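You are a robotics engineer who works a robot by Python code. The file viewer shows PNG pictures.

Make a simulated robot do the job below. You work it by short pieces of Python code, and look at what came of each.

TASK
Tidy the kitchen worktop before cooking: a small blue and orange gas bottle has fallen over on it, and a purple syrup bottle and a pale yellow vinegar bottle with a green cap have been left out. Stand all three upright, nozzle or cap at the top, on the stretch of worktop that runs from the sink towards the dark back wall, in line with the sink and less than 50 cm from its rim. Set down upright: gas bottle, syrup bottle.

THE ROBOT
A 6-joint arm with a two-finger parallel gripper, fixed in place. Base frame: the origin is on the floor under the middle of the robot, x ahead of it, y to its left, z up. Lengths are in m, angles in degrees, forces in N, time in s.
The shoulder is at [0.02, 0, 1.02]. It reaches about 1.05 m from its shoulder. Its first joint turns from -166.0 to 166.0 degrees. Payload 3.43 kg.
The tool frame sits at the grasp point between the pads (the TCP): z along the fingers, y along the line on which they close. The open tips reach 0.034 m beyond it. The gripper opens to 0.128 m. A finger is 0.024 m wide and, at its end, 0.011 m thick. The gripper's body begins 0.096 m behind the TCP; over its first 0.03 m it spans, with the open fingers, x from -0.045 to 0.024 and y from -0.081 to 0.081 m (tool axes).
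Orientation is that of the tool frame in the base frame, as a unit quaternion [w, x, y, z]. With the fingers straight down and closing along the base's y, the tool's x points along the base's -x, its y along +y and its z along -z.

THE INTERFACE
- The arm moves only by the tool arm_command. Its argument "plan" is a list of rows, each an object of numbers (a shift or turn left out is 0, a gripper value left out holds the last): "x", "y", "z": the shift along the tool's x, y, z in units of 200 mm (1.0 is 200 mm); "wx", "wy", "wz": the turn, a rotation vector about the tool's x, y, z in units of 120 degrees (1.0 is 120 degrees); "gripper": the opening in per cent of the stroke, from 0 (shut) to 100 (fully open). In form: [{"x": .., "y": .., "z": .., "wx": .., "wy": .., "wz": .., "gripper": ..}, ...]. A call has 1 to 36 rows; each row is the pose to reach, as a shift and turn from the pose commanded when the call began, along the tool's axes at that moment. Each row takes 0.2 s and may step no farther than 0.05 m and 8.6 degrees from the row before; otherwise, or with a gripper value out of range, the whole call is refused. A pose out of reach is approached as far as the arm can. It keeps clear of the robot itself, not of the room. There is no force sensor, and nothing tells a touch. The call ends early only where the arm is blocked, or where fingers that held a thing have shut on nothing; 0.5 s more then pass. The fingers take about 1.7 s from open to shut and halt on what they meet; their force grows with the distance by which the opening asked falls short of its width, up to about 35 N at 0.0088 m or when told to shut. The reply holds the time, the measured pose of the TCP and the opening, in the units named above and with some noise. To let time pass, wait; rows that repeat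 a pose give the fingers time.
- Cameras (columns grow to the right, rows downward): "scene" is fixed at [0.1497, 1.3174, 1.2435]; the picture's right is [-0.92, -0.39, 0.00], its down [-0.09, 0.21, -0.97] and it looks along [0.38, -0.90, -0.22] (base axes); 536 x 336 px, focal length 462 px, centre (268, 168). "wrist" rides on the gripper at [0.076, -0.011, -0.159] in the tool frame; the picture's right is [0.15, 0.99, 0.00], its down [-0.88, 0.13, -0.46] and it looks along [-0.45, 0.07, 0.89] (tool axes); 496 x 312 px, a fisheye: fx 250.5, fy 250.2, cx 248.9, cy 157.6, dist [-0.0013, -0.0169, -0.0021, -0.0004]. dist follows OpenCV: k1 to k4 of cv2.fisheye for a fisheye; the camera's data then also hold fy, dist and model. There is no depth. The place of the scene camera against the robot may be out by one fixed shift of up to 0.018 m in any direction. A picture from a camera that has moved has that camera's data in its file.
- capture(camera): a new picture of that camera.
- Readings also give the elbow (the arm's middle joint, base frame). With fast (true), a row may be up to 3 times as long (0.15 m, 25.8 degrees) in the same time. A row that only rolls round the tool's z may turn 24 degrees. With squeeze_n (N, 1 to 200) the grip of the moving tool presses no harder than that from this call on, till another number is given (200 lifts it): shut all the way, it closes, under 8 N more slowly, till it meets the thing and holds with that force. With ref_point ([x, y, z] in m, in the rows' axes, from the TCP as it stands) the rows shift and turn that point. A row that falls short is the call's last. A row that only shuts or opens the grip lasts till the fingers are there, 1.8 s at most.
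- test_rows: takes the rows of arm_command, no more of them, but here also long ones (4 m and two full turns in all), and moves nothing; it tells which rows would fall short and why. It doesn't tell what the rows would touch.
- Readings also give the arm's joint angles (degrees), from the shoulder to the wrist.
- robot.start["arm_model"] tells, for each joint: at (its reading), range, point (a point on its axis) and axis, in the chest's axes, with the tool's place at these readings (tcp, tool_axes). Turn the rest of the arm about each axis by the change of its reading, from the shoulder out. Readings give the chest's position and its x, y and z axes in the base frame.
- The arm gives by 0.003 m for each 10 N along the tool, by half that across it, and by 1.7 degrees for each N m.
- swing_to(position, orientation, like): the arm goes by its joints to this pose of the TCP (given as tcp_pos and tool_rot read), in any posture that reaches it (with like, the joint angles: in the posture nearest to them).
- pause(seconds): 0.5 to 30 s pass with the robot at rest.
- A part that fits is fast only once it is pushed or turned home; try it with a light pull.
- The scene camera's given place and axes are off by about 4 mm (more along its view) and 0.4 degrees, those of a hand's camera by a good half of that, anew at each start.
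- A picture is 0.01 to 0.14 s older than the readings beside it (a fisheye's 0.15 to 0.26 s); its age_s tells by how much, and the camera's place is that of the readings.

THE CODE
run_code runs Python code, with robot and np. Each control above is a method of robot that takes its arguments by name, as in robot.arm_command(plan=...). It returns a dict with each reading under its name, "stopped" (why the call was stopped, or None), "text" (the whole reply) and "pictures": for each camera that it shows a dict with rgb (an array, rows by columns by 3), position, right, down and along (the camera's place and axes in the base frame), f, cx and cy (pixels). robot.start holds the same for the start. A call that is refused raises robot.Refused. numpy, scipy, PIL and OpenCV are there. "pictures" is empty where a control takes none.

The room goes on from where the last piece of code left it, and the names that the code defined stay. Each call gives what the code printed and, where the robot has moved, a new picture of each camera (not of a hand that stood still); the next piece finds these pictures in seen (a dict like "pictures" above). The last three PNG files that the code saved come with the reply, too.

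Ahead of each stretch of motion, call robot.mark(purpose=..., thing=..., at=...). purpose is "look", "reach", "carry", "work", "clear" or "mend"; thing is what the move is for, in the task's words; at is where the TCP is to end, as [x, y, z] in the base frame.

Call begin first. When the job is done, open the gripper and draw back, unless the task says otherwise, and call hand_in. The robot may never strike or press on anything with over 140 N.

Request:
begin()

```text
The code runs in /workdir/runs/start0.
t: 0.0
tcp_pos: [0.4596, -0.0582, 1.1713]
tool_rot: [0.0, 0.0, 1.0, 0.0]
grip_width: 0.1282
joint angles: [7.6, -0.1, 0.0, 95.0, 0.0, 85.1, -7.6]
elbow: [0.0572, -0.0041, 1.4196]
chest position: [-0.0001, 0.0013, 1.0177]
chest axes: [[1.0, -0.0002, -0.0002], [0.0002, 1.0, 0.0], [0.0002, 0.0, 1.0]]
at 0 s; pictures: scene, wrist
```

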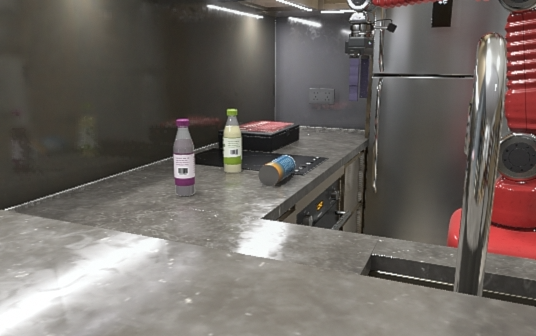

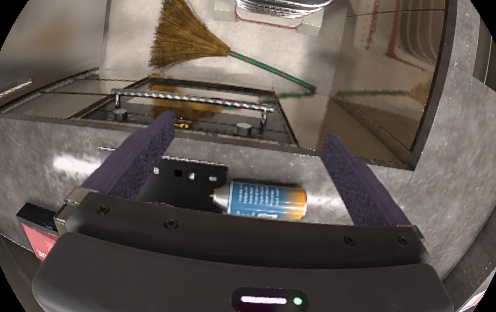

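```python
import cv2, json
from PIL import Image
s=robot.start
for k,v in s.items():
    if k!='pictures': print(k,v)
for c,p in s['pictures'].items():
    print(c,{k:v for k,v in p.items() if k!='rgb'})
    im=Image.fromarray(p['rgb']); im.resize((im.width*3,im.height*3),Image.LANCZOS).save(c+'0.png')
```

```text
stopped None
text t: 0.0
tcp_pos: [0.4596, -0.0582, 1.1713]
tool_rot: [0.0, 0.0, 1.0, 0.0]
grip_width: 0.1282
joint angles: [7.6, -0.1, 0.0, 95.0, 0.0, 85.1, -7.6]
elbow: [0.0572, -0.0041, 1.4196]
chest position: [-0.0001, 0.0013, 1.0177]
chest axes: [[1.0, -0.0002, -0.0002], [0.0002, 1.0, 0.0], [0.0002, 0.0, 1.0]]
t 0.0
tcp_pos [0.4596, -0.0582, 1.1713]
tool_rot [0.0, 0.0, 1.0, 0.0]
grip_width 0.1282
joint angles [7.6, -0.1, 0.0, 95.0, 0.0, 85.1, -7.6]
elbow [0.0572, -0.0041, 1.4196]
chest position [-0.0001, 0.0013, 1.0177]
chest axes [[1.0, -0.0002, -0.0002], [0.0002, 1.0, 0.0], [0.0002, 0.0, 1.0]]
arm_model {'at': [7.6, -0.08, 0.0, 95.0, 0.0, 85.09, -7.59], 'range': [[-164.0, 164.0], [-84.0, 118.0], [0.0, 0.0], [2.0, 147.0], [-164.0, 164.0], [-115.0, 115.0], [-172.0, 172.0]], 'point': [[0.0198, 0.0, -0.1735], [0.0198, 0.0, 0.0015], [0.0196, 0.0, 0.121], [0.0588, -0.0052, 0.3999], [0.1891, -0.0226, 0.4289], [0.4588, -0.0586, 0.4055], [0.4588, -0.0586, 0.3355]], 'axis': [[0.0002, 0.0, -1.0], [0.1323, 0.9912, 0.0], [0.0, 0.0, 0.0], [0.1323, 0.9912, 0.0], [0.9876, -0.1318, -0.0855], [0.1323, 0.9912, 0.0], [0.0002, 0.0, -1.0]], 'slides': [False, False, False, False, False, False, False], 'tcp': [0.4589, -0.0586, 0.1545], 'tool_axes': [[-1.0, 0.0002, -0.0002], [0.0002, 1.0, 0.0], [0.0002, 0.0, -1.0]]}
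scene {'position': array([0.1497, 1.3174, 1.2435]), 'right': array([-0.9196, -0.3929,  0.    ]), 'down': array([-0.0877,  0.2053, -0.9748]), 'along': array([ 0.383 , -0.8964, -0.2233]), 'f': 461.6, 'cx': 268.0, 'cy': 168.0, 'age_s': 0.026}
wrist {'position': array([ 0.3834, -0.071 ,  1.3307]), 'right': array([-1.461e-01,  9.893e-01,  6.000e-04]), 'down': array([0.8809, 0.1299, 0.4551]), 'along': array([ 0.4502,  0.067 , -0.8904]), 'f': 250.5, 'cx': 248.9, 'cy': 157.6, 'fy': 250.2, 'dist': array([-0.0013, -0.0169, -0.0021, -0.0004]), 'model': 'fisheye', 'age_s': 0.199}
at 0 s; pictures: scene0.png, wrist0.png
```

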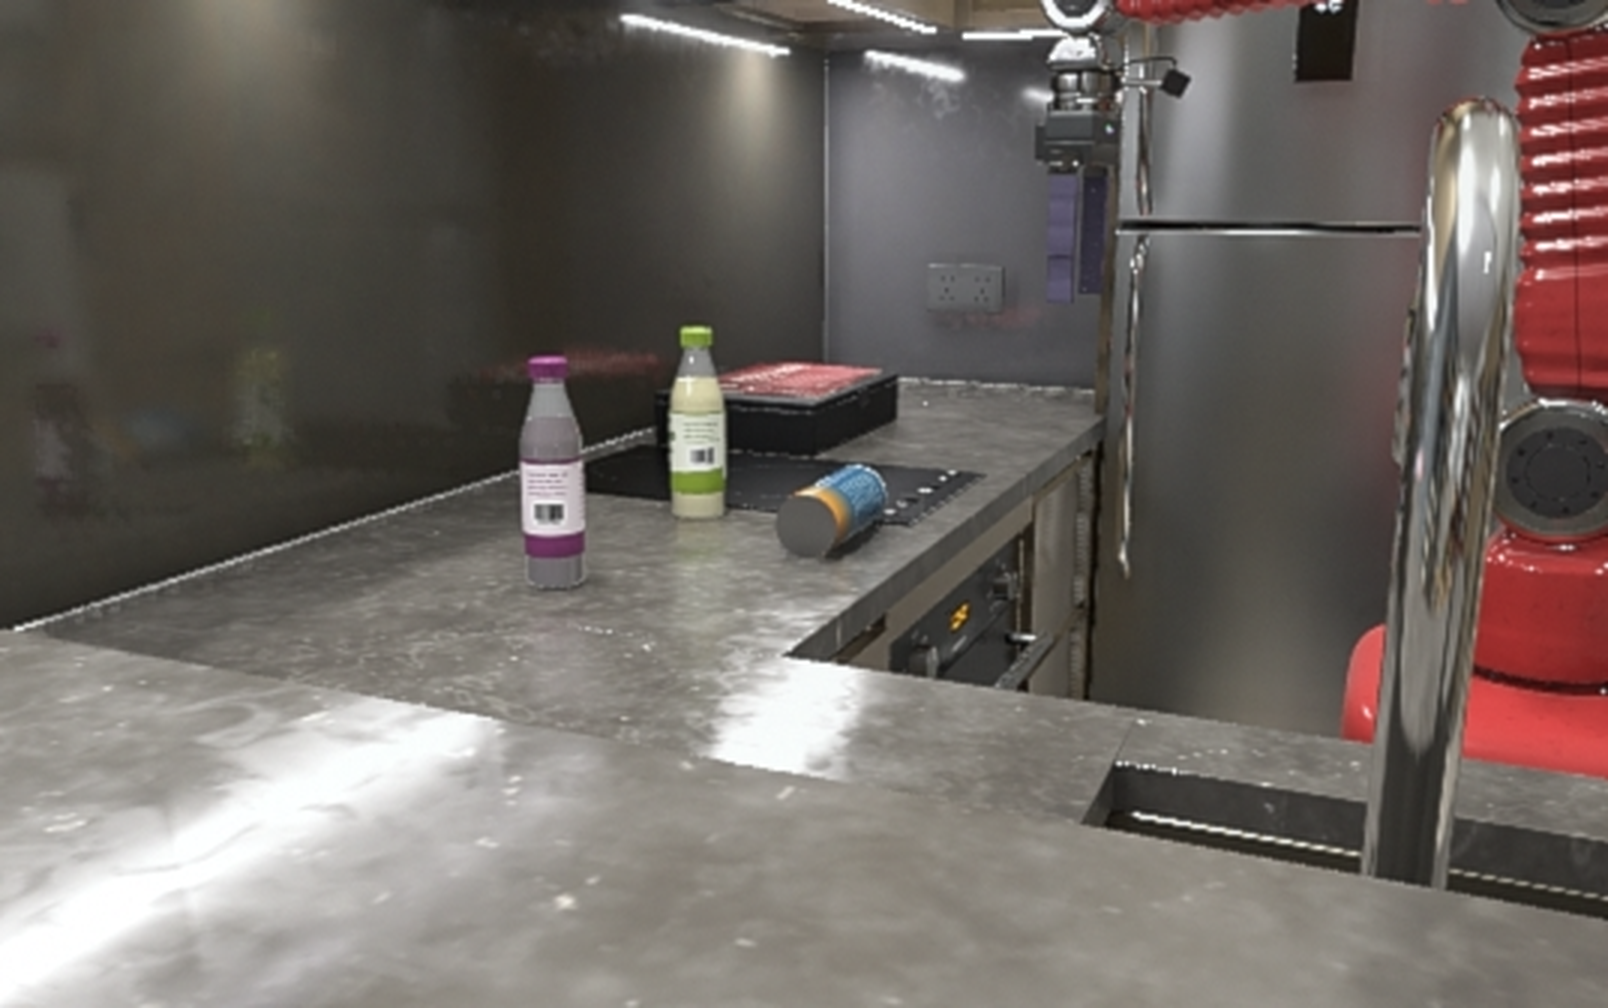

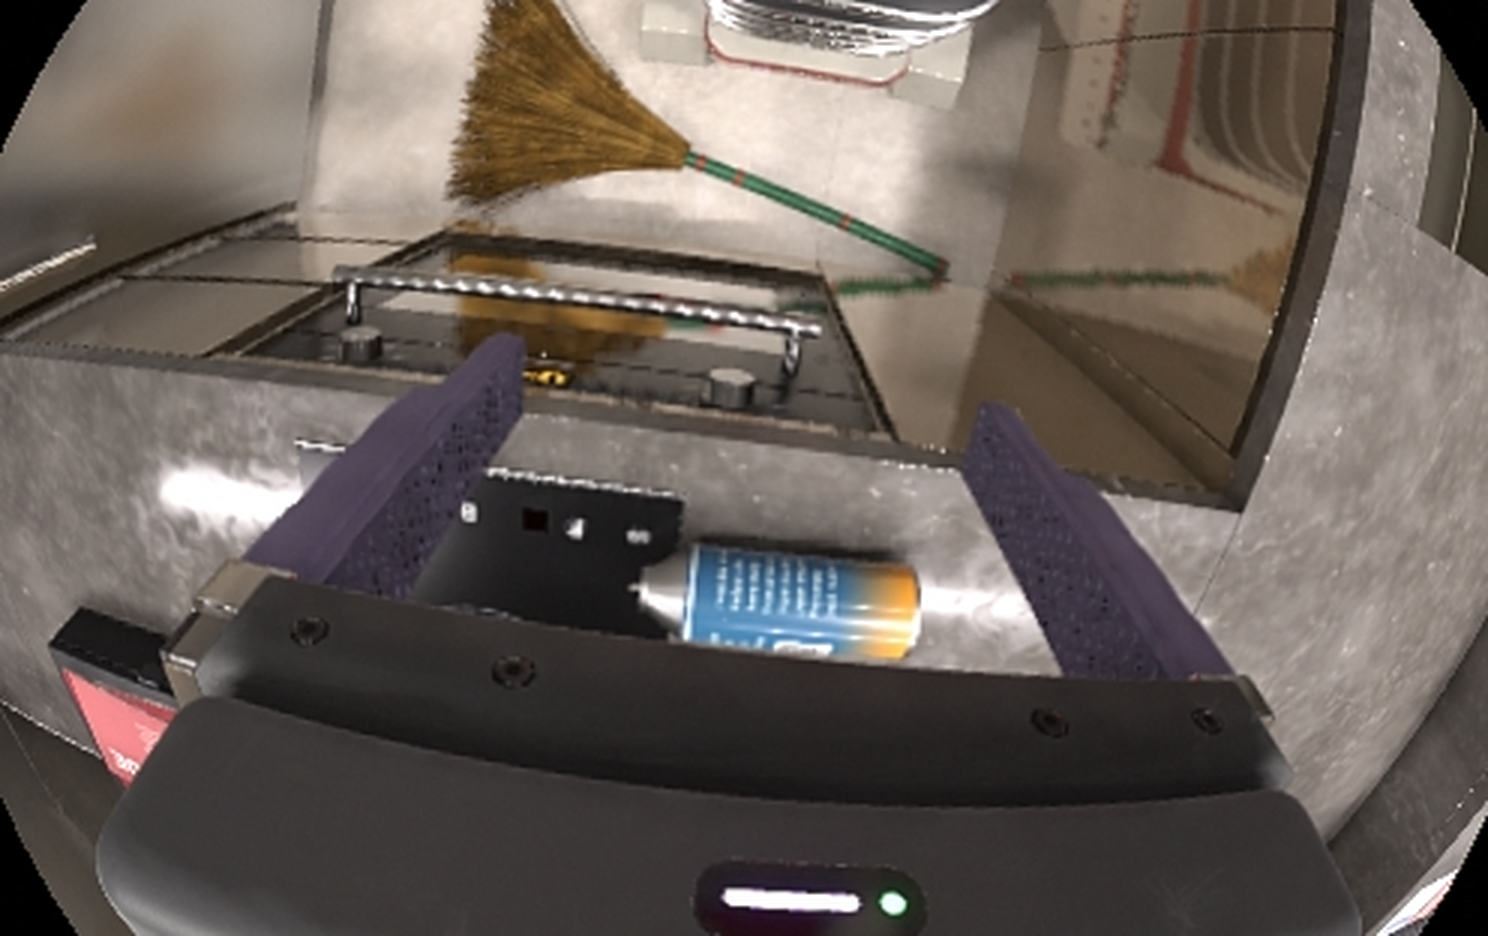

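```python
from scipy.spatial.transform import Rotation as R, Slerp
def ray(p,u,v):
    if p.get('model')=='fisheye':
        x=(u-p['cx'])/p['f']; y=(v-p['cy'])/p['fy']; td=np.hypot(x,y); k=p['dist']; th=td
        for _ in range(30):
            f=th*(1+k[0]*th**2+k[1]*th**4+k[2]*th**6+k[3]*th**8)-td
            df=1+3*k[0]*th**2+5*k[1]*th**4+7*k[2]*th**6+9*k[3]*th**8
            th-=f/df
        d=np.array([np.sin(th)*x/max(td,1e-9),np.sin(th)*y/max(td,1e-9),np.cos(th)])
    else:
        d=np.array([(u-p['cx'])/p['f'],(v-p['cy'])/p['f'],1.])
    d=d[0]*np.array(p['right'])+d[1]*np.array(p['down'])+d[2]*np.array(p['along'])
    return np.array(p['position']),d/np.linalg.norm(d)
def proj(p,X):
    d=np.atleast_2d(X)-np.array(p['position']); x=d@p['right']; y=d@p['down']; z=d@p['along']
    if p.get('model')=='fisheye':
        r=np.hypot(x,y); th=np.arctan2(r,z); k=p['dist']
        td=th*(1+k[0]*th**2+k[1]*th**4+k[2]*th**6+k[3]*th**8)
        return np.stack([p['cx']+p['f']*td*x/r,p['cy']+p['fy']*td*y/r],-1)
    return np.stack([p['cx']+p['f']*x/z,p['cy']+p['f']*y/z],-1)
def tri(*rays):
    A=np.zeros((3,3));b=np.zeros(3)
    for o,d in rays:
        M=np.eye(3)-np.outer(d,d);A+=M;b+=M@o
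    X=np.linalg.solve(A,b)
    return X,[float(np.linalg.norm(np.cross(X-o,d))) for o,d in rays]
def onz(p,u,v,z):
    o,d=ray(p,u,v); return o+d*(z-o[2])/d[2]
def crop(p,u0,v0,u1,v1,k,name,pts=None,gamma=1.0):
    a=p['rgb'][v0:v1,u0:u1]
    a=(255*(a/255.)**gamma).astype(np.uint8)
    a=cv2.resize(a,None,fx=k,fy=k,interpolation=cv2.INTER_CUBIC)
    if pts is not None:
        for u,v in proj(p,pts):
            cv2.circle(a,(int((u-u0)*k),int((v-v0)*k)),1,(255,0,0),-1)
    Image.fromarray(a).save(name)
np.set_printoptions(precision=4,suppress=True)
S0=s['pictures']['scene'];W0=s['pictures']['wrist']
for n,a,b in [('corner',(787,655),(1243,512)),('sink',(1114,762),(1425,228)),('hob near',(908,526),(685,497)),('hob far',(986,474),(297,441)),('can bottom',(806,526),(918,612)),('seam',(1137,708),(1363,193))]:
    print(n,tri(ray(S0,a[0]/3,a[1]/3),ray(W0,b[0]/3,b[1]/3)))
crop(S0,160,95,340,205,8,'a.png')
crop(W0,190,150,330,240,10,'b.png')
```

```text
corner (array([0.5781, 0.3633, 0.8849]), [0.0067712628807922335, 0.006771262880792261])
sink (array([0.2983, 0.4793, 0.8845]), [0.006079915764987656, 0.00607991576498767])
hob near (array([ 0.627 , -0.0771,  0.885 ]), [0.005411219438806653, 0.005411219438806756])
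hob far (array([ 0.6231, -0.3699,  0.8875]), [0.005977598857245687, 0.005977598857245809])
can bottom (array([0.6756, 0.0926, 0.9195]), [0.005626031702690985, 0.005626031702691441])
seam (array([0.3008, 0.3843, 0.8867]), [0.006336858445670039, 0.006336858445670246])
at 0 s; pictures: a.png, b.png
```

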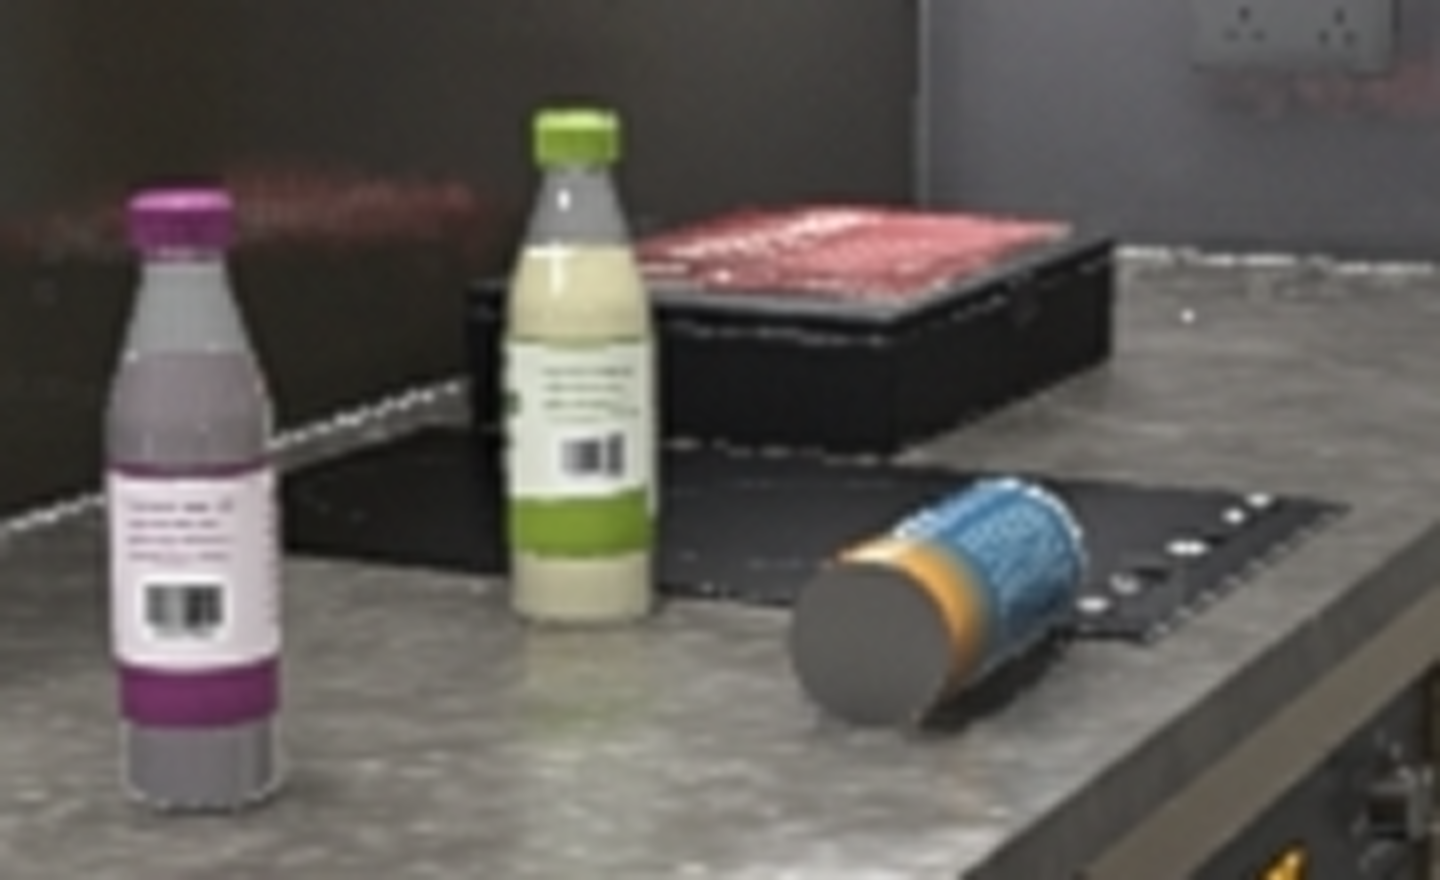

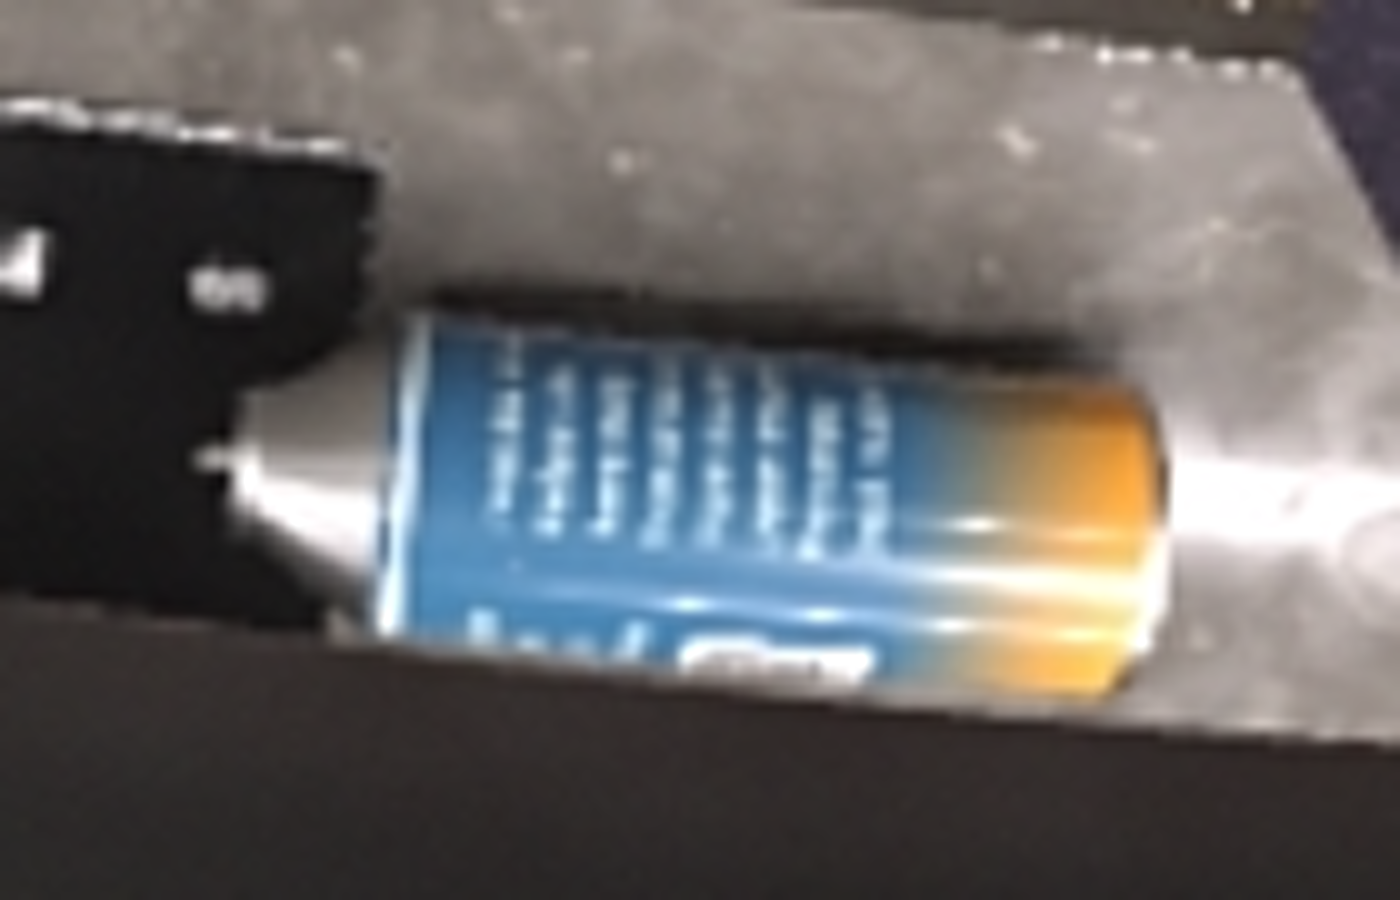

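```python
tcp=np.array(s['tcp_pos'])
pts=[]
for sy in(-1,1):
    for yy in (0.064,0.075):
        for xx in(-0.012,0.012):
            pts.append(tcp+[xx,sy*yy,-0.034])
pts=np.array(pts)
print(proj(S0,pts)); print(proj(W0,pts))
crop(S0,335,30,395,110,12,'a.png',pts,0.7)
crop(W0,140,90,360,170,6,'b.png',pts,0.7)
crop(W0,396,0,496,312,4,'c.png',None,0.7)
for n,a in [('purple base',(160+205/8,95+795/8)),('green base',(160+583/8,95+612/8)),('wall1',(0,631/3)),('wall2',(650/3,432/3)),('sinkedge',(1083/3,824/3)),('sinkfront',(1608/3,848/3)),('bar1',(20/3,631/3)),('bar2',(1608/3,918/3)),('tap',(1405/3,885/3)),('box',(815/3,456/3))]:
    print(n,onz(S0,*a,0.885))
```

```text
[[362.2645  97.4957]
 [354.5744  97.2707]
 [363.0054  97.2543]
 [355.363   97.0323]
 [352.8253 100.5718]
 [344.5338 100.3059]
 [351.9366 100.8614]
 [343.589  100.5915]]
[[175.7701 111.3158]
 [174.8396 137.8773]
 [163.2671 109.9854]
 [162.8461 136.3814]
 [326.7275 132.4774]
 [319.6221 157.2134]
 [338.2072 134.4743]
 [330.7731 158.8005]]
purple base [0.8463 0.2707 0.885 ]
green base [ 0.8526 -0.0267  0.885 ]
wall1 [1.1917 0.5728 0.885 ]
wall2 [ 1.167  -0.4757  0.885 ]
sinkedge [0.2915 0.5756 0.885 ]
sinkfront [0.0167 0.4906 0.885 ]
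bar1 [1.1765 0.5663 0.885 ]
bar2 [0.0263 0.5769 0.885 ]
tap [0.1204 0.5804 0.885 ]
box [ 0.8662 -0.3977  0.885 ]
at 0 s; pictures: a.png, b.png, c.png
```

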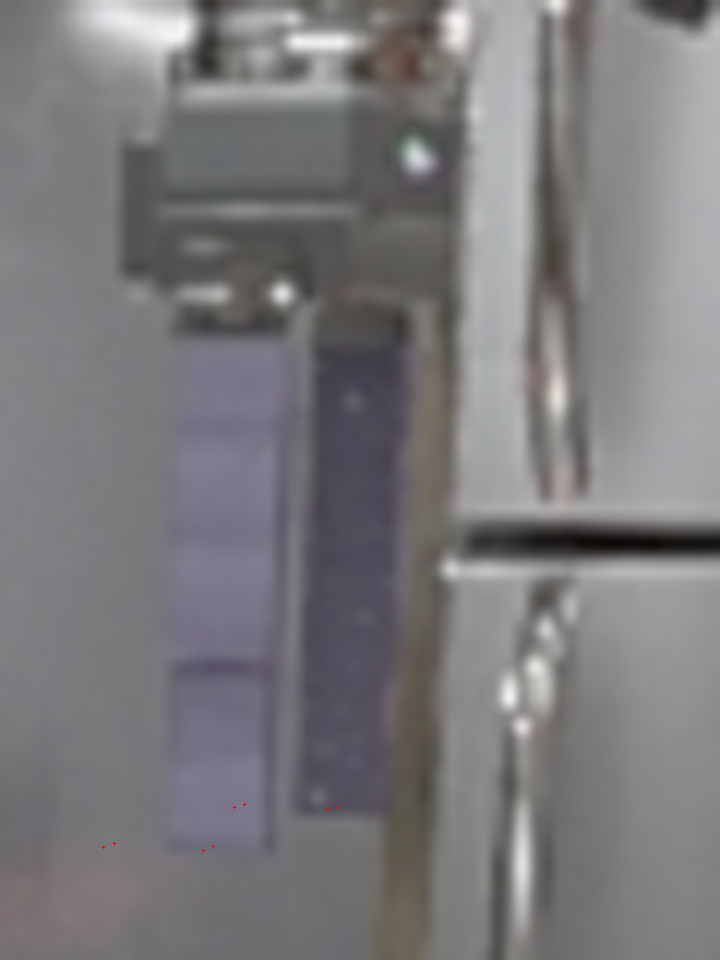

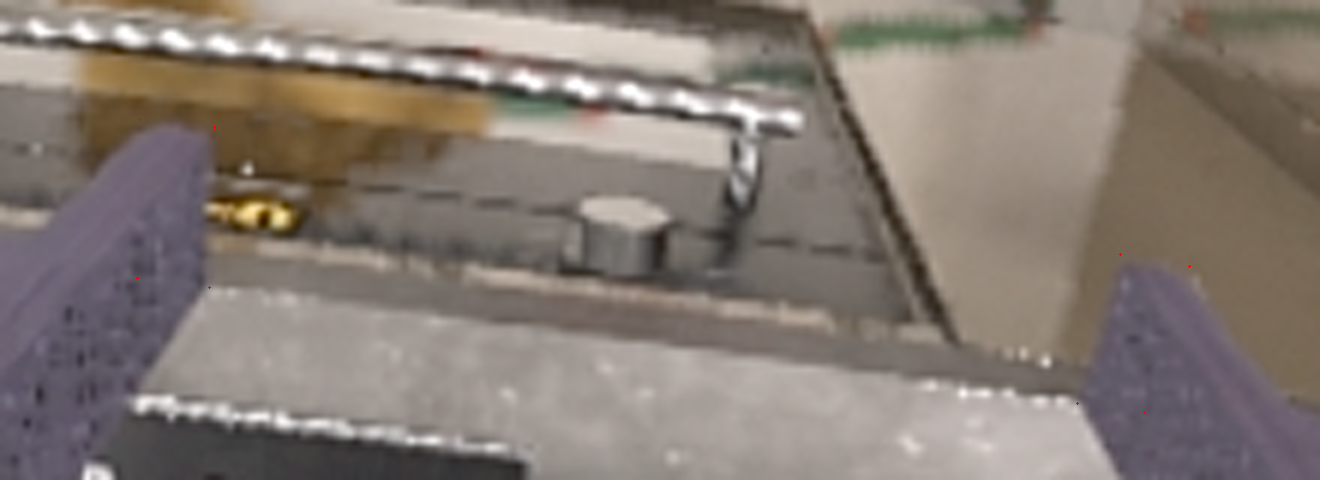

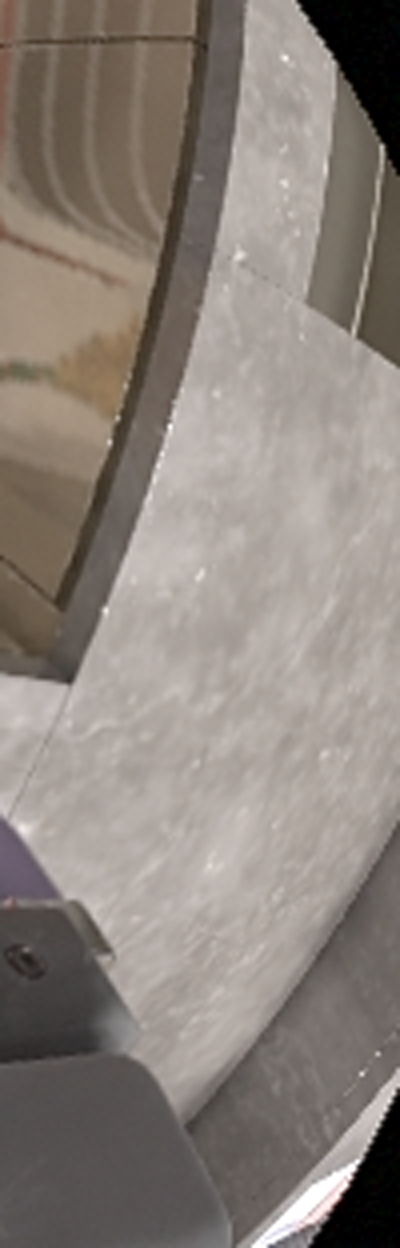

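```python
from scipy.optimize import least_squares
def adj(p,dp,dr):
    q=dict(p); Rr=R.from_rotvec(dr)
    q['position']=np.array(p['position'])+dp
    for k in('right','down','along'): q[k]=Rr.apply(np.array(p[k]))
    return q
cor=[((787,655),(1243,512),0),((1114,762),(1418,226),0),((908,526),(685,497),0.003),((986,474),(297,441),0.003),((1137,708),(1360,190),0)]
tips=[(tcp+[0.012,0.075,-0.034],(335+166/12,30+851/12)),(tcp+[-0.012,0.064,-0.034],(335+275/12,30+851/12)),(tcp+[0.012,-0.064,-0.034],(335+295/12,30+814/12))]
def res(x):
    Sx=adj(S0,x[0:3],x[3:6]);Wx=adj(W0,x[6:9],x[9:12]);z=x[12];r=[]
    for i,(a,b,h) in enumerate(cor):
        X=[x[13+2*i],x[14+2*i],z+h]
        r+=list((proj(Sx,X)[0]-np.array(a)/3)/0.6)+list((proj(Wx,X)[0]-np.array(b)/3)/0.8)
    for X,a in tips: r+=list((proj(Sx,X)[0]-a)/0.5)
    r+=list(x[0:3]/0.010)+list(x[3:6]/np.radians(0.3))+list(x[6:9]/0.002)+list(x[9:12]/np.radians(0.2))
    return np.array(r)
x0=np.r_[np.zeros(12),0.885,0.578,0.363,0.298,0.479,0.627,-0.077,0.623,-0.37,0.3,0.384]
o=least_squares(res,x0);print(o.x,o.cost,np.sqrt(np.diag(np.linalg.inv(o.jac.T@o.jac)))[12]);print(o.fun)
sc=o.x[:6].copy();ZT=o.x[12]
S=adj(S0,sc[:3],sc[3:]);Wa=adj(W0,o.x[6:9],o.x[9:12])
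for n,a in [('purple base front',(160+205/8,95+808/8)),('green base front',(160+583/8,95+622/8)),('wall1',(0,631/3)),('wall2',(650/3,432/3)),('sinkedge',(1083/3,824/3)),('sinkfront',(1608/3,848/3)),('far wall',(1000/3,385/3)),('box',(815/3,456/3))]:
    print(n,onz(S,*a,ZT))
for n,a in [('sink side',(496,372/4)),('bar foot',(396+190/4,1125/4)),('bar foot2',(396+398/4,820/4)),('edge',(396+70/4,685/4))]:
    print(n,onz(Wa,*a,ZT))
o_,d_=ray(S,826/3,55/3);print('cupboard underside',o_+d_*(1.18-o_[0])/d_[0])
```

```text
[ 0.0104  0.0057 -0.0012 -0.0015 -0.0013  0.0022  0.0012  0.0002 -0.0003
 -0.0011 -0.0016  0.0011  0.8821  0.5861  0.3684  0.3064  0.4749  0.6361
 -0.0756  0.6339 -0.3723  0.3085  0.3806] 6.109957188569019 0.002340729891349149
[-0.4817 -0.0004 -0.2683 -0.8193  0.1525 -0.9584  1.1708  0.2525  0.73
 -0.9686  0.2937  0.6151  0.1699  0.2193 -0.0171  0.1586  0.0684  1.4777
 -1.3027  0.1764 -0.2267  0.179   0.0732  0.1317 -0.4692 -0.222   1.038
  0.5689 -0.1193 -0.2904 -0.2551  0.4142  0.5983  0.0835 -0.1622 -0.3032
 -0.4609  0.3259]
purple base front [0.8586 0.279  0.8821]
green base front [ 0.8671 -0.0213  0.8821]
wall1 [1.2165 0.5715 0.8821]
wall2 [ 1.1983 -0.4974  0.8821]
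sinkedge [0.3052 0.5749 0.8821]
sinkfront [0.0283 0.489  0.8821]
far wall [ 0.8471 -1.212   0.8821]
box [ 0.8914 -0.4163  0.8821]
sink side [0.311  0.612  0.8821]
bar foot [1.1262 0.9681 0.8821]
bar foot2 [0.6765 0.9538 0.8821]
edge [0.5897 0.3682 0.8821]
cupboard underside [ 1.18   -1.1531  1.4847]
at 0 s; pictures: none, as the robot has not moved
```

```python
def bottle(front,l,r,top):
    P=onz(S,*front,ZT); d=P-S['position']; dh=np.r_[d[:2]/np.linalg.norm(d[:2]),0]
    al=ray(S,*l)[1];ar=ray(S,*r)[1]
    a1=np.arctan2(al[1],al[0]);a2=np.arctan2(ar[1],ar[0])
    D=np.linalg.norm(d[:2])+0.026; rad=D*abs(a1-a2)/2; am=(a1+a2)/2
    C=S['position'][:2]+D*np.array([np.cos(am),np.sin(am)])
    t=ray(S,*top)[1]; h=S['position'][2]+t[2]/np.linalg.norm(t[:2])*D-ZT
    return C,rad,h
f=lambda u,v:(160+u/8,95+v/8)
print('purple',bottle(f(205,808),f(110,560),f(279,560),f(181,194)))
print('green',bottle(f(583,622),f(508,470),f(657,470),f(577,113)))
g=lambda u,v:(190+u/10,150+v/10)
rc=0.033
print('nozzle',onz(Wa,*g(195,458),ZT+rc),'cone top',onz(Wa,*g(232,460),ZT+rc))
print('shoulder top',onz(Wa,*g(395,520),ZT+rc+0.028),'bottom top',onz(Wa,*g(1168,520),ZT+rc+0.026))
print('silh',onz(Wa,*g(420,315),ZT+rc-0.018),onz(Wa,*g(1110,380),ZT+rc-0.018))
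for a in [f(870,642),f(790,642),f(950,642),f(870,560),f(870,723)]:
    o_,d_=ray(S,*a);print(o_+d_*(0.085-o_[1])/d_[1])
am=s['arm_model'];chest=np.array(s['chest position'])
JP=np.array(am['point']);JA=np.array(am['axis']);q0=np.array(am['at']);JR=np.array(am['range'])
def fk(q,full=False):
    Rm=np.eye(3);t=np.zeros(3);P=[]
    for i in range(7):
        P.append(Rm@JP[i]+t+chest)
        if i==2: continue
        Ri=R.from_rotvec(JA[i]/np.linalg.norm(JA[i])*np.radians(q[i]-q0[i])).as_matrix()
        t=t+Rm@(JP[i]-Ri@JP[i]);Rm=Rm@Ri
    p=Rm@np.array(am['tcp'])+t+chest; Rt=R.from_matrix(Rm@np.array(am['tool_axes']).T)
    return (p,Rt,np.array(P)) if full else (p,Rt)
idx=[0,1,3,4,5,6]
def ik(p,Rt,qi):
    qi=np.array(qi,float)
    def r(x):
        q=np.zeros(7);q[idx]=x;pp,RR=fk(q)
        return np.r_[(pp-p)*1000,np.degrees((RR*Rt.inv()).as_rotvec())*3,(x-qi[idx])*0.003]
    o=least_squares(r,np.clip(qi[idx],JR[idx,0]+.01,JR[idx,1]-.01),bounds=(JR[idx,0],JR[idx,1]));q=np.zeros(7);q[idx]=o.x
    return q,np.linalg.norm(o.fun[:6])
def ori(az,pitch):
    # fingers point to azimuth az, pitch degrees below the horizontal; camera underneath
    a=np.radians(az);p=np.radians(pitch)
    z=np.array([np.cos(a)*np.cos(p),np.sin(a)*np.cos(p),-np.sin(p)]);y=np.array([-np.sin(a),np.cos(a),0]);x=np.cross(y,z)
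    return R.from_matrix(np.c_[x,y,z])
for n,p,Rt in [('gas',[0.69,0.0,0.922],ori(90,45)),('gas50',[0.69,0.0,0.922],ori(90,50)),('gasplace',[0.42,0.66,0.98],ori(59,45)),('gasplace far',[0.72,0.64,0.98],ori(43,45)),('purple',[0.875,0.257,1.01],ori(17,45)),('green',[0.88,-0.044,1.01],ori(-3,45)),('mid',[0.565,0.65,1.01],ori(50,45))]:
    q,e=ik(np.array(p),Rt,q0);print(n,q.round(1),round(e,2),fk(q,True)[2][[3,5]].round(2).tolist())
```

```text
purple (array([0.873 , 0.2573]), np.float64(0.02903535116860933), np.float64(0.21079353732143613))
green (array([ 0.8783, -0.0447]), np.float64(0.03154299173509317), np.float64(0.21128913878879707))
nozzle [ 0.6948 -0.1069  0.9151] cone top [ 0.694  -0.0993  0.9151]
shoulder top [ 0.6825 -0.0648  0.9431] bottom top [0.6632 0.0865 0.9411]
silh [ 0.6642 -0.0646  0.8971] [0.6598 0.0813 0.8971]
[0.69   0.085  0.9142]
[0.723  0.085  0.9111]
[0.6577 0.085  0.9173]
[0.69   0.085  0.9457]
[0.69   0.085  0.8828]
gas [  14.9   47.9    0.    70.8   44.    79.7 -120.5] 0.0 [[0.33, -0.08, 1.26], [0.69, -0.18, 1.1]]
gas50 [  13.6   46.3    0.    71.4   39.8   77.2 -118.1] 0.0 [[0.33, -0.07, 1.27], [0.69, -0.16, 1.11]]
gasplace [-58.6  30.2   0.   92.9   1.3  11.9  -1.6] 0.0 [[0.14, 0.2, 1.34], [0.33, 0.51, 1.16]]
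gasplace far [-42.2  60.8   0.   37.9   0.9  36.3  -1.3] 0.0 [[0.29, 0.25, 1.18], [0.59, 0.52, 1.16]]
purple [-16.6  47.    0.   59.3   0.7  28.7  -0.9] 0.0 [[0.32, 0.09, 1.26], [0.71, 0.21, 1.19]]
green [ 3.  41.5  0.  69.1  0.  24.4 -0. ] 0.0 [[0.31, -0.01, 1.29], [0.7, -0.03, 1.19]]
mid [-49.9  39.3   0.   73.    0.1  22.8  -0.2] 0.0 [[0.2, 0.22, 1.3], [0.45, 0.51, 1.19]]
at 0 s; pictures: none, as the robot has not moved
```

```python
def Rq(q): return R.from_quat([q[1],q[2],q[3],q[0]])
cmd={'p':np.array(s['tcp_pos']),'R':Rq(s['tool_rot']),'q':np.array(s['joint angles']),'g':100.}
def timed(fn,vmax=0.04,wmax=7.0,ramp=2.0):
    # fn(u)->(p,R), u in 0..1; gives poses at eased, even steps
    us=np.linspace(0,1,401);P=[fn(u) for u in us]
    c=np.r_[0,np.cumsum([max(np.linalg.norm(P[i+1][0]-P[i][0])/vmax,np.degrees((P[i+1][1]*P[i][1].inv()).magnitude())/wmax,1e-9) for i in range(400)])]
    n=int(np.ceil(c[-1]+ramp));k=np.arange(n)+.5
    v=np.minimum(1,np.minimum(k,n-k)/ramp);cs=np.cumsum(v)/v.sum()*c[-1]
    return [fn(float(np.interp(x,c,us))) for x in cs]
def line(p1,R1,p0=None,R0=None):
    p0=cmd['p'].copy() if p0 is None else p0;R0=cmd['R'] if R0 is None else R0
    rv=(R0.inv()*R1).as_rotvec()
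    return lambda u:(p0+(np.array(p1)-p0)*u,R0*R.from_rotvec(rv*u))
def rows(poses,grip=None):
    out=[]
    for i,(p,Rt) in enumerate(poses):
        d=cmd['R'].inv().apply(p-cmd['p'])/0.2;w=np.degrees((cmd['R'].inv()*Rt).as_rotvec())/120
        r=dict(zip(('x','y','z','wx','wy','wz'),map(float,np.r_[d,w])))
        if grip is not None: r['gripper']=float(grip[i] if hasattr(grip,'__len__') else grip)
        out.append(r)
    return out
def check(poses,every=1):
    q=cmd['q']
    for i,(p,Rt) in enumerate(poses):
        q,e=ik(p,Rt,q)
        if i%every==0 or i==len(poses)-1: print(i,p.round(3),q.round(0),round(e,1))
def go(poses,grip=None,**kw):
    r=robot.arm_command(plan=rows(poses,grip),**kw)
    cmd['p'],cmd['R']=poses[-1][0].copy(),poses[-1][1];cmd['q']=np.array(r['joint angles'])
    print('t',r['t'],'tcp',r['tcp_pos'],'err',(np.array(r['tcp_pos'])-cmd['p']).round(4),np.degrees((Rq(r['tool_rot'])*cmd['R'].inv()).as_rotvec()).round(2),'grip',r['grip_width'],'stopped',r['stopped'],r['joint angles'])
    return r
Rg=ori(91.2,45);pre=np.array([0.693,-0.045,1.01])
P=timed(line(pre,Rg));check(P,2)
print(robot.test_rows(plan=rows(P))['text'])
robot.mark(purpose='reach',thing='gas bottle',at=pre.tolist())
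r=go(P,85)
```

```text
0 [ 0.463 -0.058  1.169] [ 8.  0.  0. 95.  1. 84. -9.] 0.0
2 [ 0.491 -0.056  1.15 ] [ 10.   2.   0.  96.   6.  79. -23.] 0.0
4 [ 0.522 -0.055  1.128] [ 12.   6.   0.  95.  13.  75. -39.] 0.0
6 [ 0.553 -0.053  1.107] [ 15.  11.   0.  94.  20.  72. -55.] 0.0
8 [ 0.584 -0.051  1.085] [ 16.  17.   0.  90.  27.  73. -71.] 0.0
10 [ 0.615 -0.049  1.064] [ 18.  24.   0.  85.  33.  76. -86.] 0.0
12 [ 0.646 -0.048  1.042] [  18.   32.    0.   78.   37.   80. -100.] 0.0
14 [ 0.677 -0.046  1.021] [  18.   41.    0.   67.   41.   87. -111.] 0.0
16 [ 0.693 -0.045  1.01 ] [  18.   47.    0.   60.   42.   91. -115.] 0.0
every row is in reach
t 4.6 tcp [0.6912, -0.0458, 1.0121] err [-0.0018 -0.0008  0.0021] [-0.1   0.11 -0.19] grip 0.1091 stopped None [18.3, 46.0, 0.0, 60.6, 41.8, 91.3, -115.2]
at 5 s; pictures: scene, wrist
```

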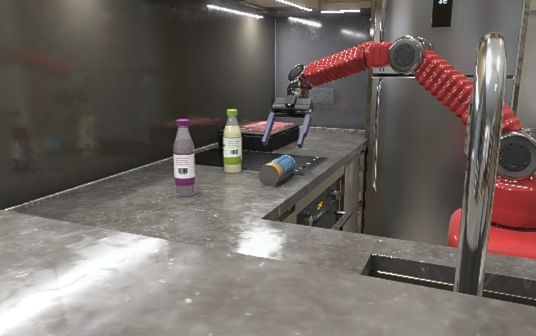

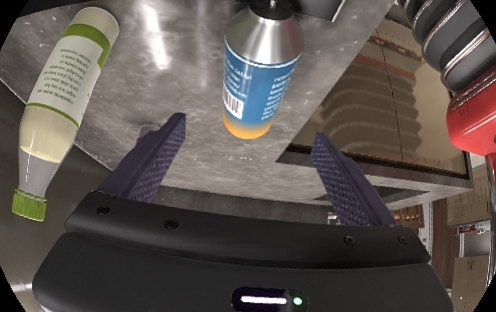

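```python
W1=seen['wrist'];S1=adj(seen['scene'],sc[:3],sc[3:])
wc=o.x[6:12].copy() if len(o.x)>12 else None
def ring(c,ax,rad,n=40):
    ax=np.array(ax,float);ax/=np.linalg.norm(ax);a=np.cross(ax,[0.3,0.5,0.8]);a/=np.linalg.norm(a);b=np.cross(ax,a);t=np.linspace(0,2*np.pi,n)
    return np.array(c)+rad*(np.outer(np.cos(t),a)+np.outer(np.sin(t),b))
pts=np.r_[ring([0.690,0.087,0.914],[0,1,0],0.032),ring([0.693,-0.066,0.914],[0,1,0],0.032),ring([0.694,-0.099,0.914],[0,1,0],0.013),ring([0.8783,-0.0447,ZT],[0,0,1],0.031),ring([0.8783,-0.0447,ZT+0.211],[0,0,1],0.018),ring([0.873,0.2573,ZT],[0,0,1],0.029)]
crop(W1,0,0,330,240,5,'a.png',pts,0.8)
crop(W1,250,120,496,260,6,'b.png',None,0.7)
def oriU(az,pitch): return ori(az,pitch)*R.from_rotvec([0,0,np.pi])
for p in ([0.70,0.62,0.98],[0.565,0.64,0.98],[0.42,0.64,0.98]):
    for az in(-20,0,10,20):
        q,e=ik(np.array(p),oriU(az,45),[-50,40,0,70,-50,50,-90]);print(p,az,q.round(1),round(e,2),fk(q,True)[2][[3,5]].round(2).tolist())
```

```text
[0.7, 0.62, 0.98] -20 [ -52.6   75.4    0.    11.4  -43.9   71.  -104.6] 33.65 [[0.26, 0.32, 1.08], [0.5, 0.63, 1.14]]
[0.7, 0.62, 0.98] 0 [ -50.8   74.5    0.    11.4  -36.7   65.9 -122.6] 3.09 [[0.27, 0.31, 1.09], [0.52, 0.62, 1.16]]
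[0.7, 0.62, 0.98] 10 [ -49.3   62.6    0.    34.6  -35.2   50.9 -125.9] 0.0 [[0.26, 0.28, 1.17], [0.53, 0.59, 1.16]]
[0.7, 0.62, 0.98] 20 [ -47.4   57.4    0.    44.4  -30.    40.6 -136.3] 0.0 [[0.26, 0.26, 1.2], [0.53, 0.56, 1.16]]
[0.565, 0.64, 0.98] -20 [-61.6  74.4   0.   11.5 -44.5  86.5 -98.9] 1.85 [[0.21, 0.35, 1.09], [0.4, 0.7, 1.16]]
[0.565, 0.64, 0.98] 0 [-60.1  52.4   0.   53.7 -46.5  57.6 -99.7] 0.0 [[0.19, 0.3, 1.23], [0.39, 0.64, 1.16]]
[0.565, 0.64, 0.98] 10 [ -58.6   47.6    0.    62.6  -46.5   47.  -105.5] 0.0 [[0.19, 0.28, 1.26], [0.39, 0.61, 1.16]]
[0.565, 0.64, 0.98] 20 [ -56.8   44.1    0.    69.   -44.6   37.1 -113.9] 0.0 [[0.19, 0.26, 1.28], [0.4, 0.58, 1.16]]
[0.42, 0.64, 0.98] -20 [-71.5  52.5   0.   53.6 -45.9  79.8 -77.5] 0.0 [[0.13, 0.32, 1.23], [0.25, 0.7, 1.16]]
[0.42, 0.64, 0.98] 0 [-70.8  41.8   0.   73.1 -50.8  59.5 -84.3] 0.0 [[0.12, 0.28, 1.29], [0.24, 0.64, 1.16]]
[0.42, 0.64, 0.98] 10 [-69.6  37.6   0.   80.3 -53.1  49.7 -88.8] 0.0 [[0.12, 0.26, 1.31], [0.25, 0.61, 1.16]]
[0.42, 0.64, 0.98] 20 [-68.   34.2   0.   86.3 -54.8  40.  -94.5] 0.0 [[0.12, 0.24, 1.33], [0.25, 0.58, 1.16]]
at 5 s; pictures: a.png, b.png
```

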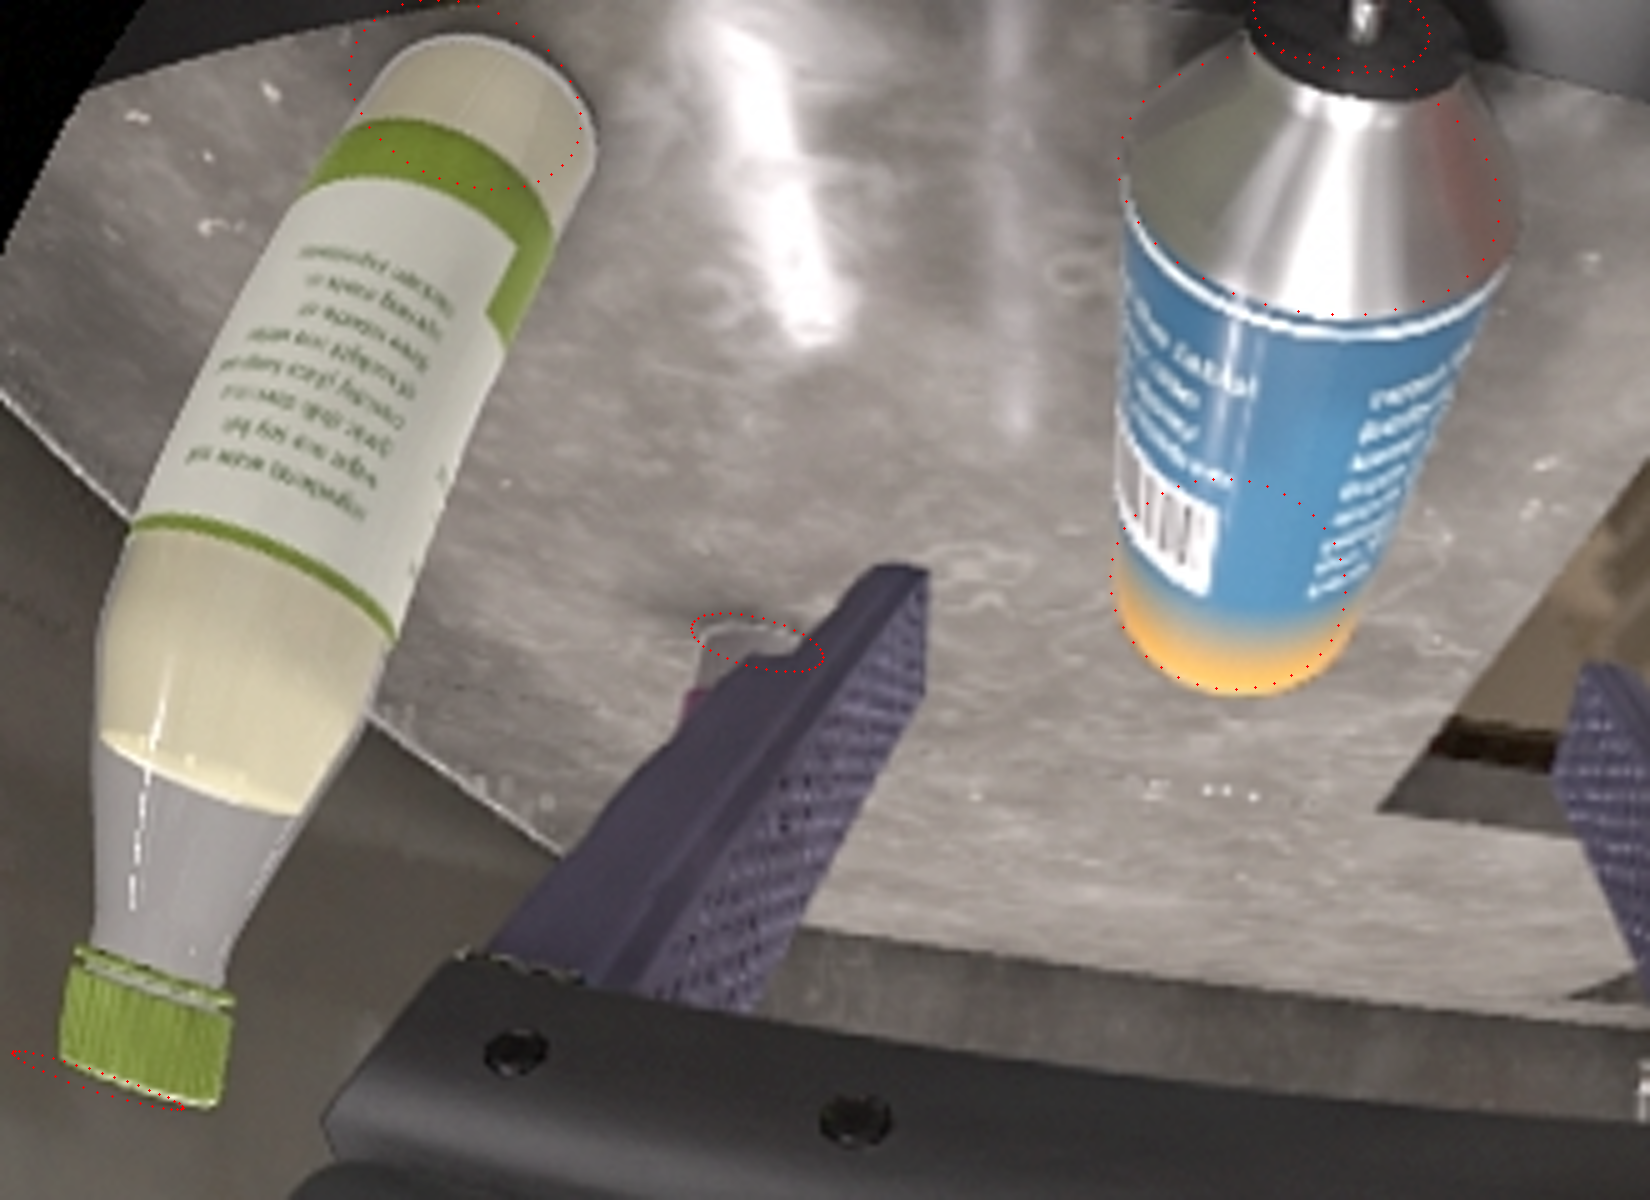

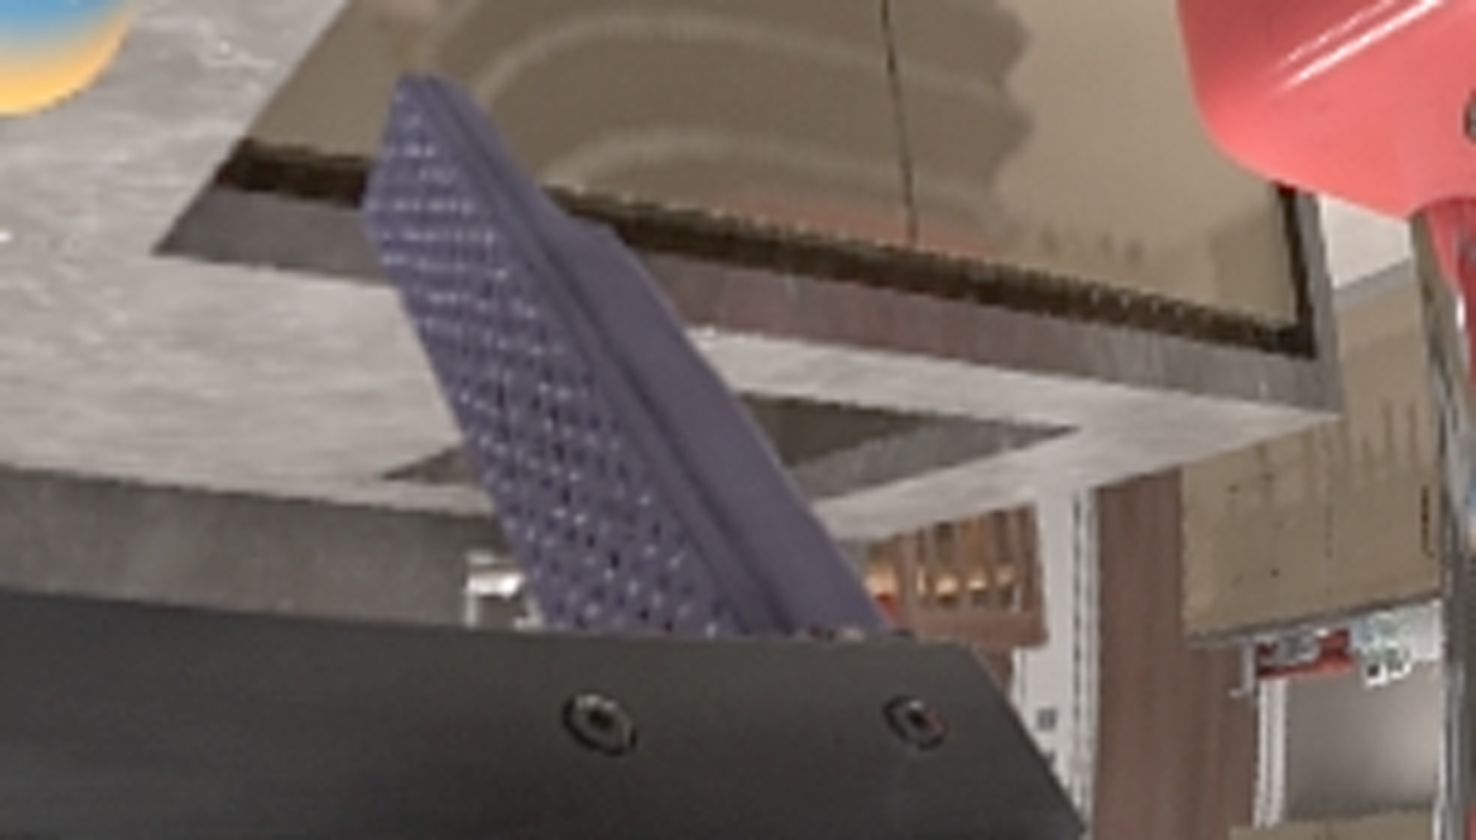

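```python
def adjw(p,x):
    M=np.c_[p['right'],p['down'],p['along']]
    return adj(p,M@x[:3],M@x[3:])
def ringdist(p,uv,c,ax,rad):
    pr=proj(p,ring(c,ax,rad,181));a=pr[:-1];b=pr[1:];d=b-a
    t=np.clip(((uv-a)*d).sum(1)/(d*d).sum(1),0,1);e=a+d*t[:,None]-uv;n=np.linalg.norm(e,axis=1);i=n.argmin()
    return n[i]*np.sign(d[i,0]*e[i,1]-d[i,1]*e[i,0])
def sildist(p,uv,c,ax,rad):
    o_,d_=ray(p,*uv);n=np.cross(d_,ax);n/=np.linalg.norm(n)
    return (abs((np.array(c)-o_)@n)-rad)/np.linalg.norm(np.array(c)-o_)*p['f']
h=lambda u,v:np.array([u/5,v/5])
Z=np.array([0,0,1.])
def res2(x):
    Sx=adj(S0,x[0:3],x[3:6]);A=adjw(W0,x[6:12]);B=adj(adjw(W1,x[6:12]),x[36:39],x[39:42]);z=x[12];r=[]
    for i,(a,b,hh) in enumerate(cor):
        X=[x[13+2*i],x[14+2*i],z+hh]
        r+=list((proj(Sx,X)[0]-np.array(a)/3)/0.6)+list((proj(A,X)[0]-np.array(b)/3)/0.8)
    r+=list((proj(B,[x[13],x[14],z])[0]-h(1377,811))/0.6)
    for X,a in tips: r+=list((proj(Sx,X)[0]-a)/0.5)
    rc=x[27];b=np.r_[x[23:25],z+rc];t=np.r_[x[25:27],z+rc];ax=(t-b)/np.linalg.norm(t-b);m=(b+t)/2
    for uv in[h(1117,300),h(1113,500),h(1470,360),h(1385,555)]: r.append(sildist(B,uv,m,ax,rc)/0.7)
    for uv in[g(480,321),g(1080,376)]: r.append(sildist(A,np.array(uv),m,ax,rc)/0.7)
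    for uv in[h(1235,696),h(1150,662),h(1320,665)]: r.append(ringdist(B,uv,b,ax,rc)/0.7)
    for uv in[h(1340,333),h(1180,280),h(1470,297)]: r.append(ringdist(B,uv,t,ax,rc)/0.7)
    r.append(ringdist(A,np.array(g(1168,520)),b,ax,rc)/0.7);r.append(ringdist(A,np.array(g(397,520)),t,ax,rc)/0.7)
    for uv in[f(790,642),f(950,642),f(870,560),f(870,723)]: r.append(ringdist(Sx,np.array(uv),b,ax,rc)/0.6)
    G=np.r_[x[28:30],z];rg=x[30];hg=x[31]
    for uv in[h(300,197),h(132,525),h(552,235),h(398,635)]: r.append(sildist(B,uv,G+[0,0,.08],Z,rg)/0.7)
    for uv in[f(508,470),f(657,470)]: r.append(sildist(Sx,np.array(uv),G,Z,rg)/0.5)
    r+=list((proj(B,G+Z*hg)[0]-h(137,1084))/1.0)+list((proj(Sx,G+Z*hg)[0]-f(577,113))/0.5)
    r.append(ringdist(B,h(480,33),G,Z,rg-0.002)/1.5);r.append(ringdist(Sx,np.array(f(583,622)),G,Z,rg-0.002)/0.6)
    Pp=np.r_[x[32:34],z];rp=x[34];hp=x[35]
    for uv in[f(110,560),f(279,560)]: r.append(sildist(Sx,np.array(uv),Pp,Z,rp)/0.5)
    r.append(sildist(B,h(686,700),Pp,Z,rp)/0.7);r+=list((proj(Sx,Pp+Z*hp)[0]-f(181,194))/0.5)
    r.append(ringdist(B,h(760,620),Pp,Z,rp-0.002)/1.);r.append(ringdist(Sx,np.array(f(205,808)),Pp,Z,rp-0.002)/0.6)
    r+=list(x[0:3]/0.010)+list(x[3:6]/np.radians(0.3))+list(x[6:9]/0.002)+list(x[9:12]/np.radians(0.25))+list(x[36:39]/0.0007)+list(x[39:42]/np.radians(0.1))
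    return np.array(r)
x0=np.r_[sc,np.zeros(6),o.x[12:23],0.69,0.087,0.693,-0.066,0.033,0.878,-0.04,0.031,0.211,0.873,0.257,0.029,0.211,np.zeros(6)]
o2=least_squares(res2,x0,x_scale=0.003);x=o2.x;sd=np.sqrt(np.diag(np.linalg.inv(o2.jac.T@o2.jac)))
print(o2.cost,len(o2.fun));print('cams',x[:12]);print('z',x[12],sd[12]);print('can',x[23:28],sd[23:28]);print('green',x[28:32]);print('purple',x[32:36],sd[32:36]);print(o2.fun.round(1))
sc=x[:6].copy();wc=x[6:12].copy();ZT=x[12];B=adjw(W1,wc);S=adj(S0,sc[:3],sc[3:])
print('sink front',x[15:17],'back',onz(B,250+382/6,120+477/6,ZT),'far front',onz(B,250+1078/6,120+428/6,ZT),'bar foot',onz(B,250+200/6,120+487/6,ZT))
```

```text
15.653264225875043 83
cams [ 0.0115  0.0058 -0.0013 -0.0022  0.0012  0.0016  0.      0.0006  0.0006
 -0.002   0.0011 -0.0014]
z 0.882598336333826 0.0017423215498587228
can [ 0.6873  0.0886  0.6908 -0.0633  0.033 ] [0.0012 0.0018 0.0012 0.0015 0.0004]
green [ 0.8735 -0.0364  0.0296  0.2102]
purple [0.8683 0.2634 0.0287 0.2101] [0.0022 0.0032 0.001  0.0019]
[-1.2 -0.2 -0.  -0.8  0.2 -0.9  1.1  0.3  0.6 -1.3  0.3  0.5 -0.   0.1
 -0.  -0.   0.1  1.5 -1.4  0.2  0.7 -0.7 -0.2  0.1  0.1  0.1 -0.5 -0.2
  0.2  0.3  1.5  1.1 -0.3  0.4  0.3  0.1  1.  -0.  -0.4  0.7 -0.1 -0.
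  0.1 -0.8 -1.4 -0.4 -0.7  0.4 -1.7  1.3  0.9  1.1 -0.1  0.2 -0.1  0.4
  0.1  0.6  0.2  0.  -0.2 -0.   0.  -0.3  0.5  1.1  0.6 -0.1 -0.4  0.2
  0.3  0.   0.3  0.3 -0.5  0.3 -0.3  0.  -0.   0.   0.   0.1  0.2]
sink front [0.3059 0.4759] back [0.2989 0.8459 0.8826] far front [-0.0675  0.481   0.8826] bar foot [0.4069 0.9805 0.8826]
at 5 s; pictures: none, as the robot has not moved
```

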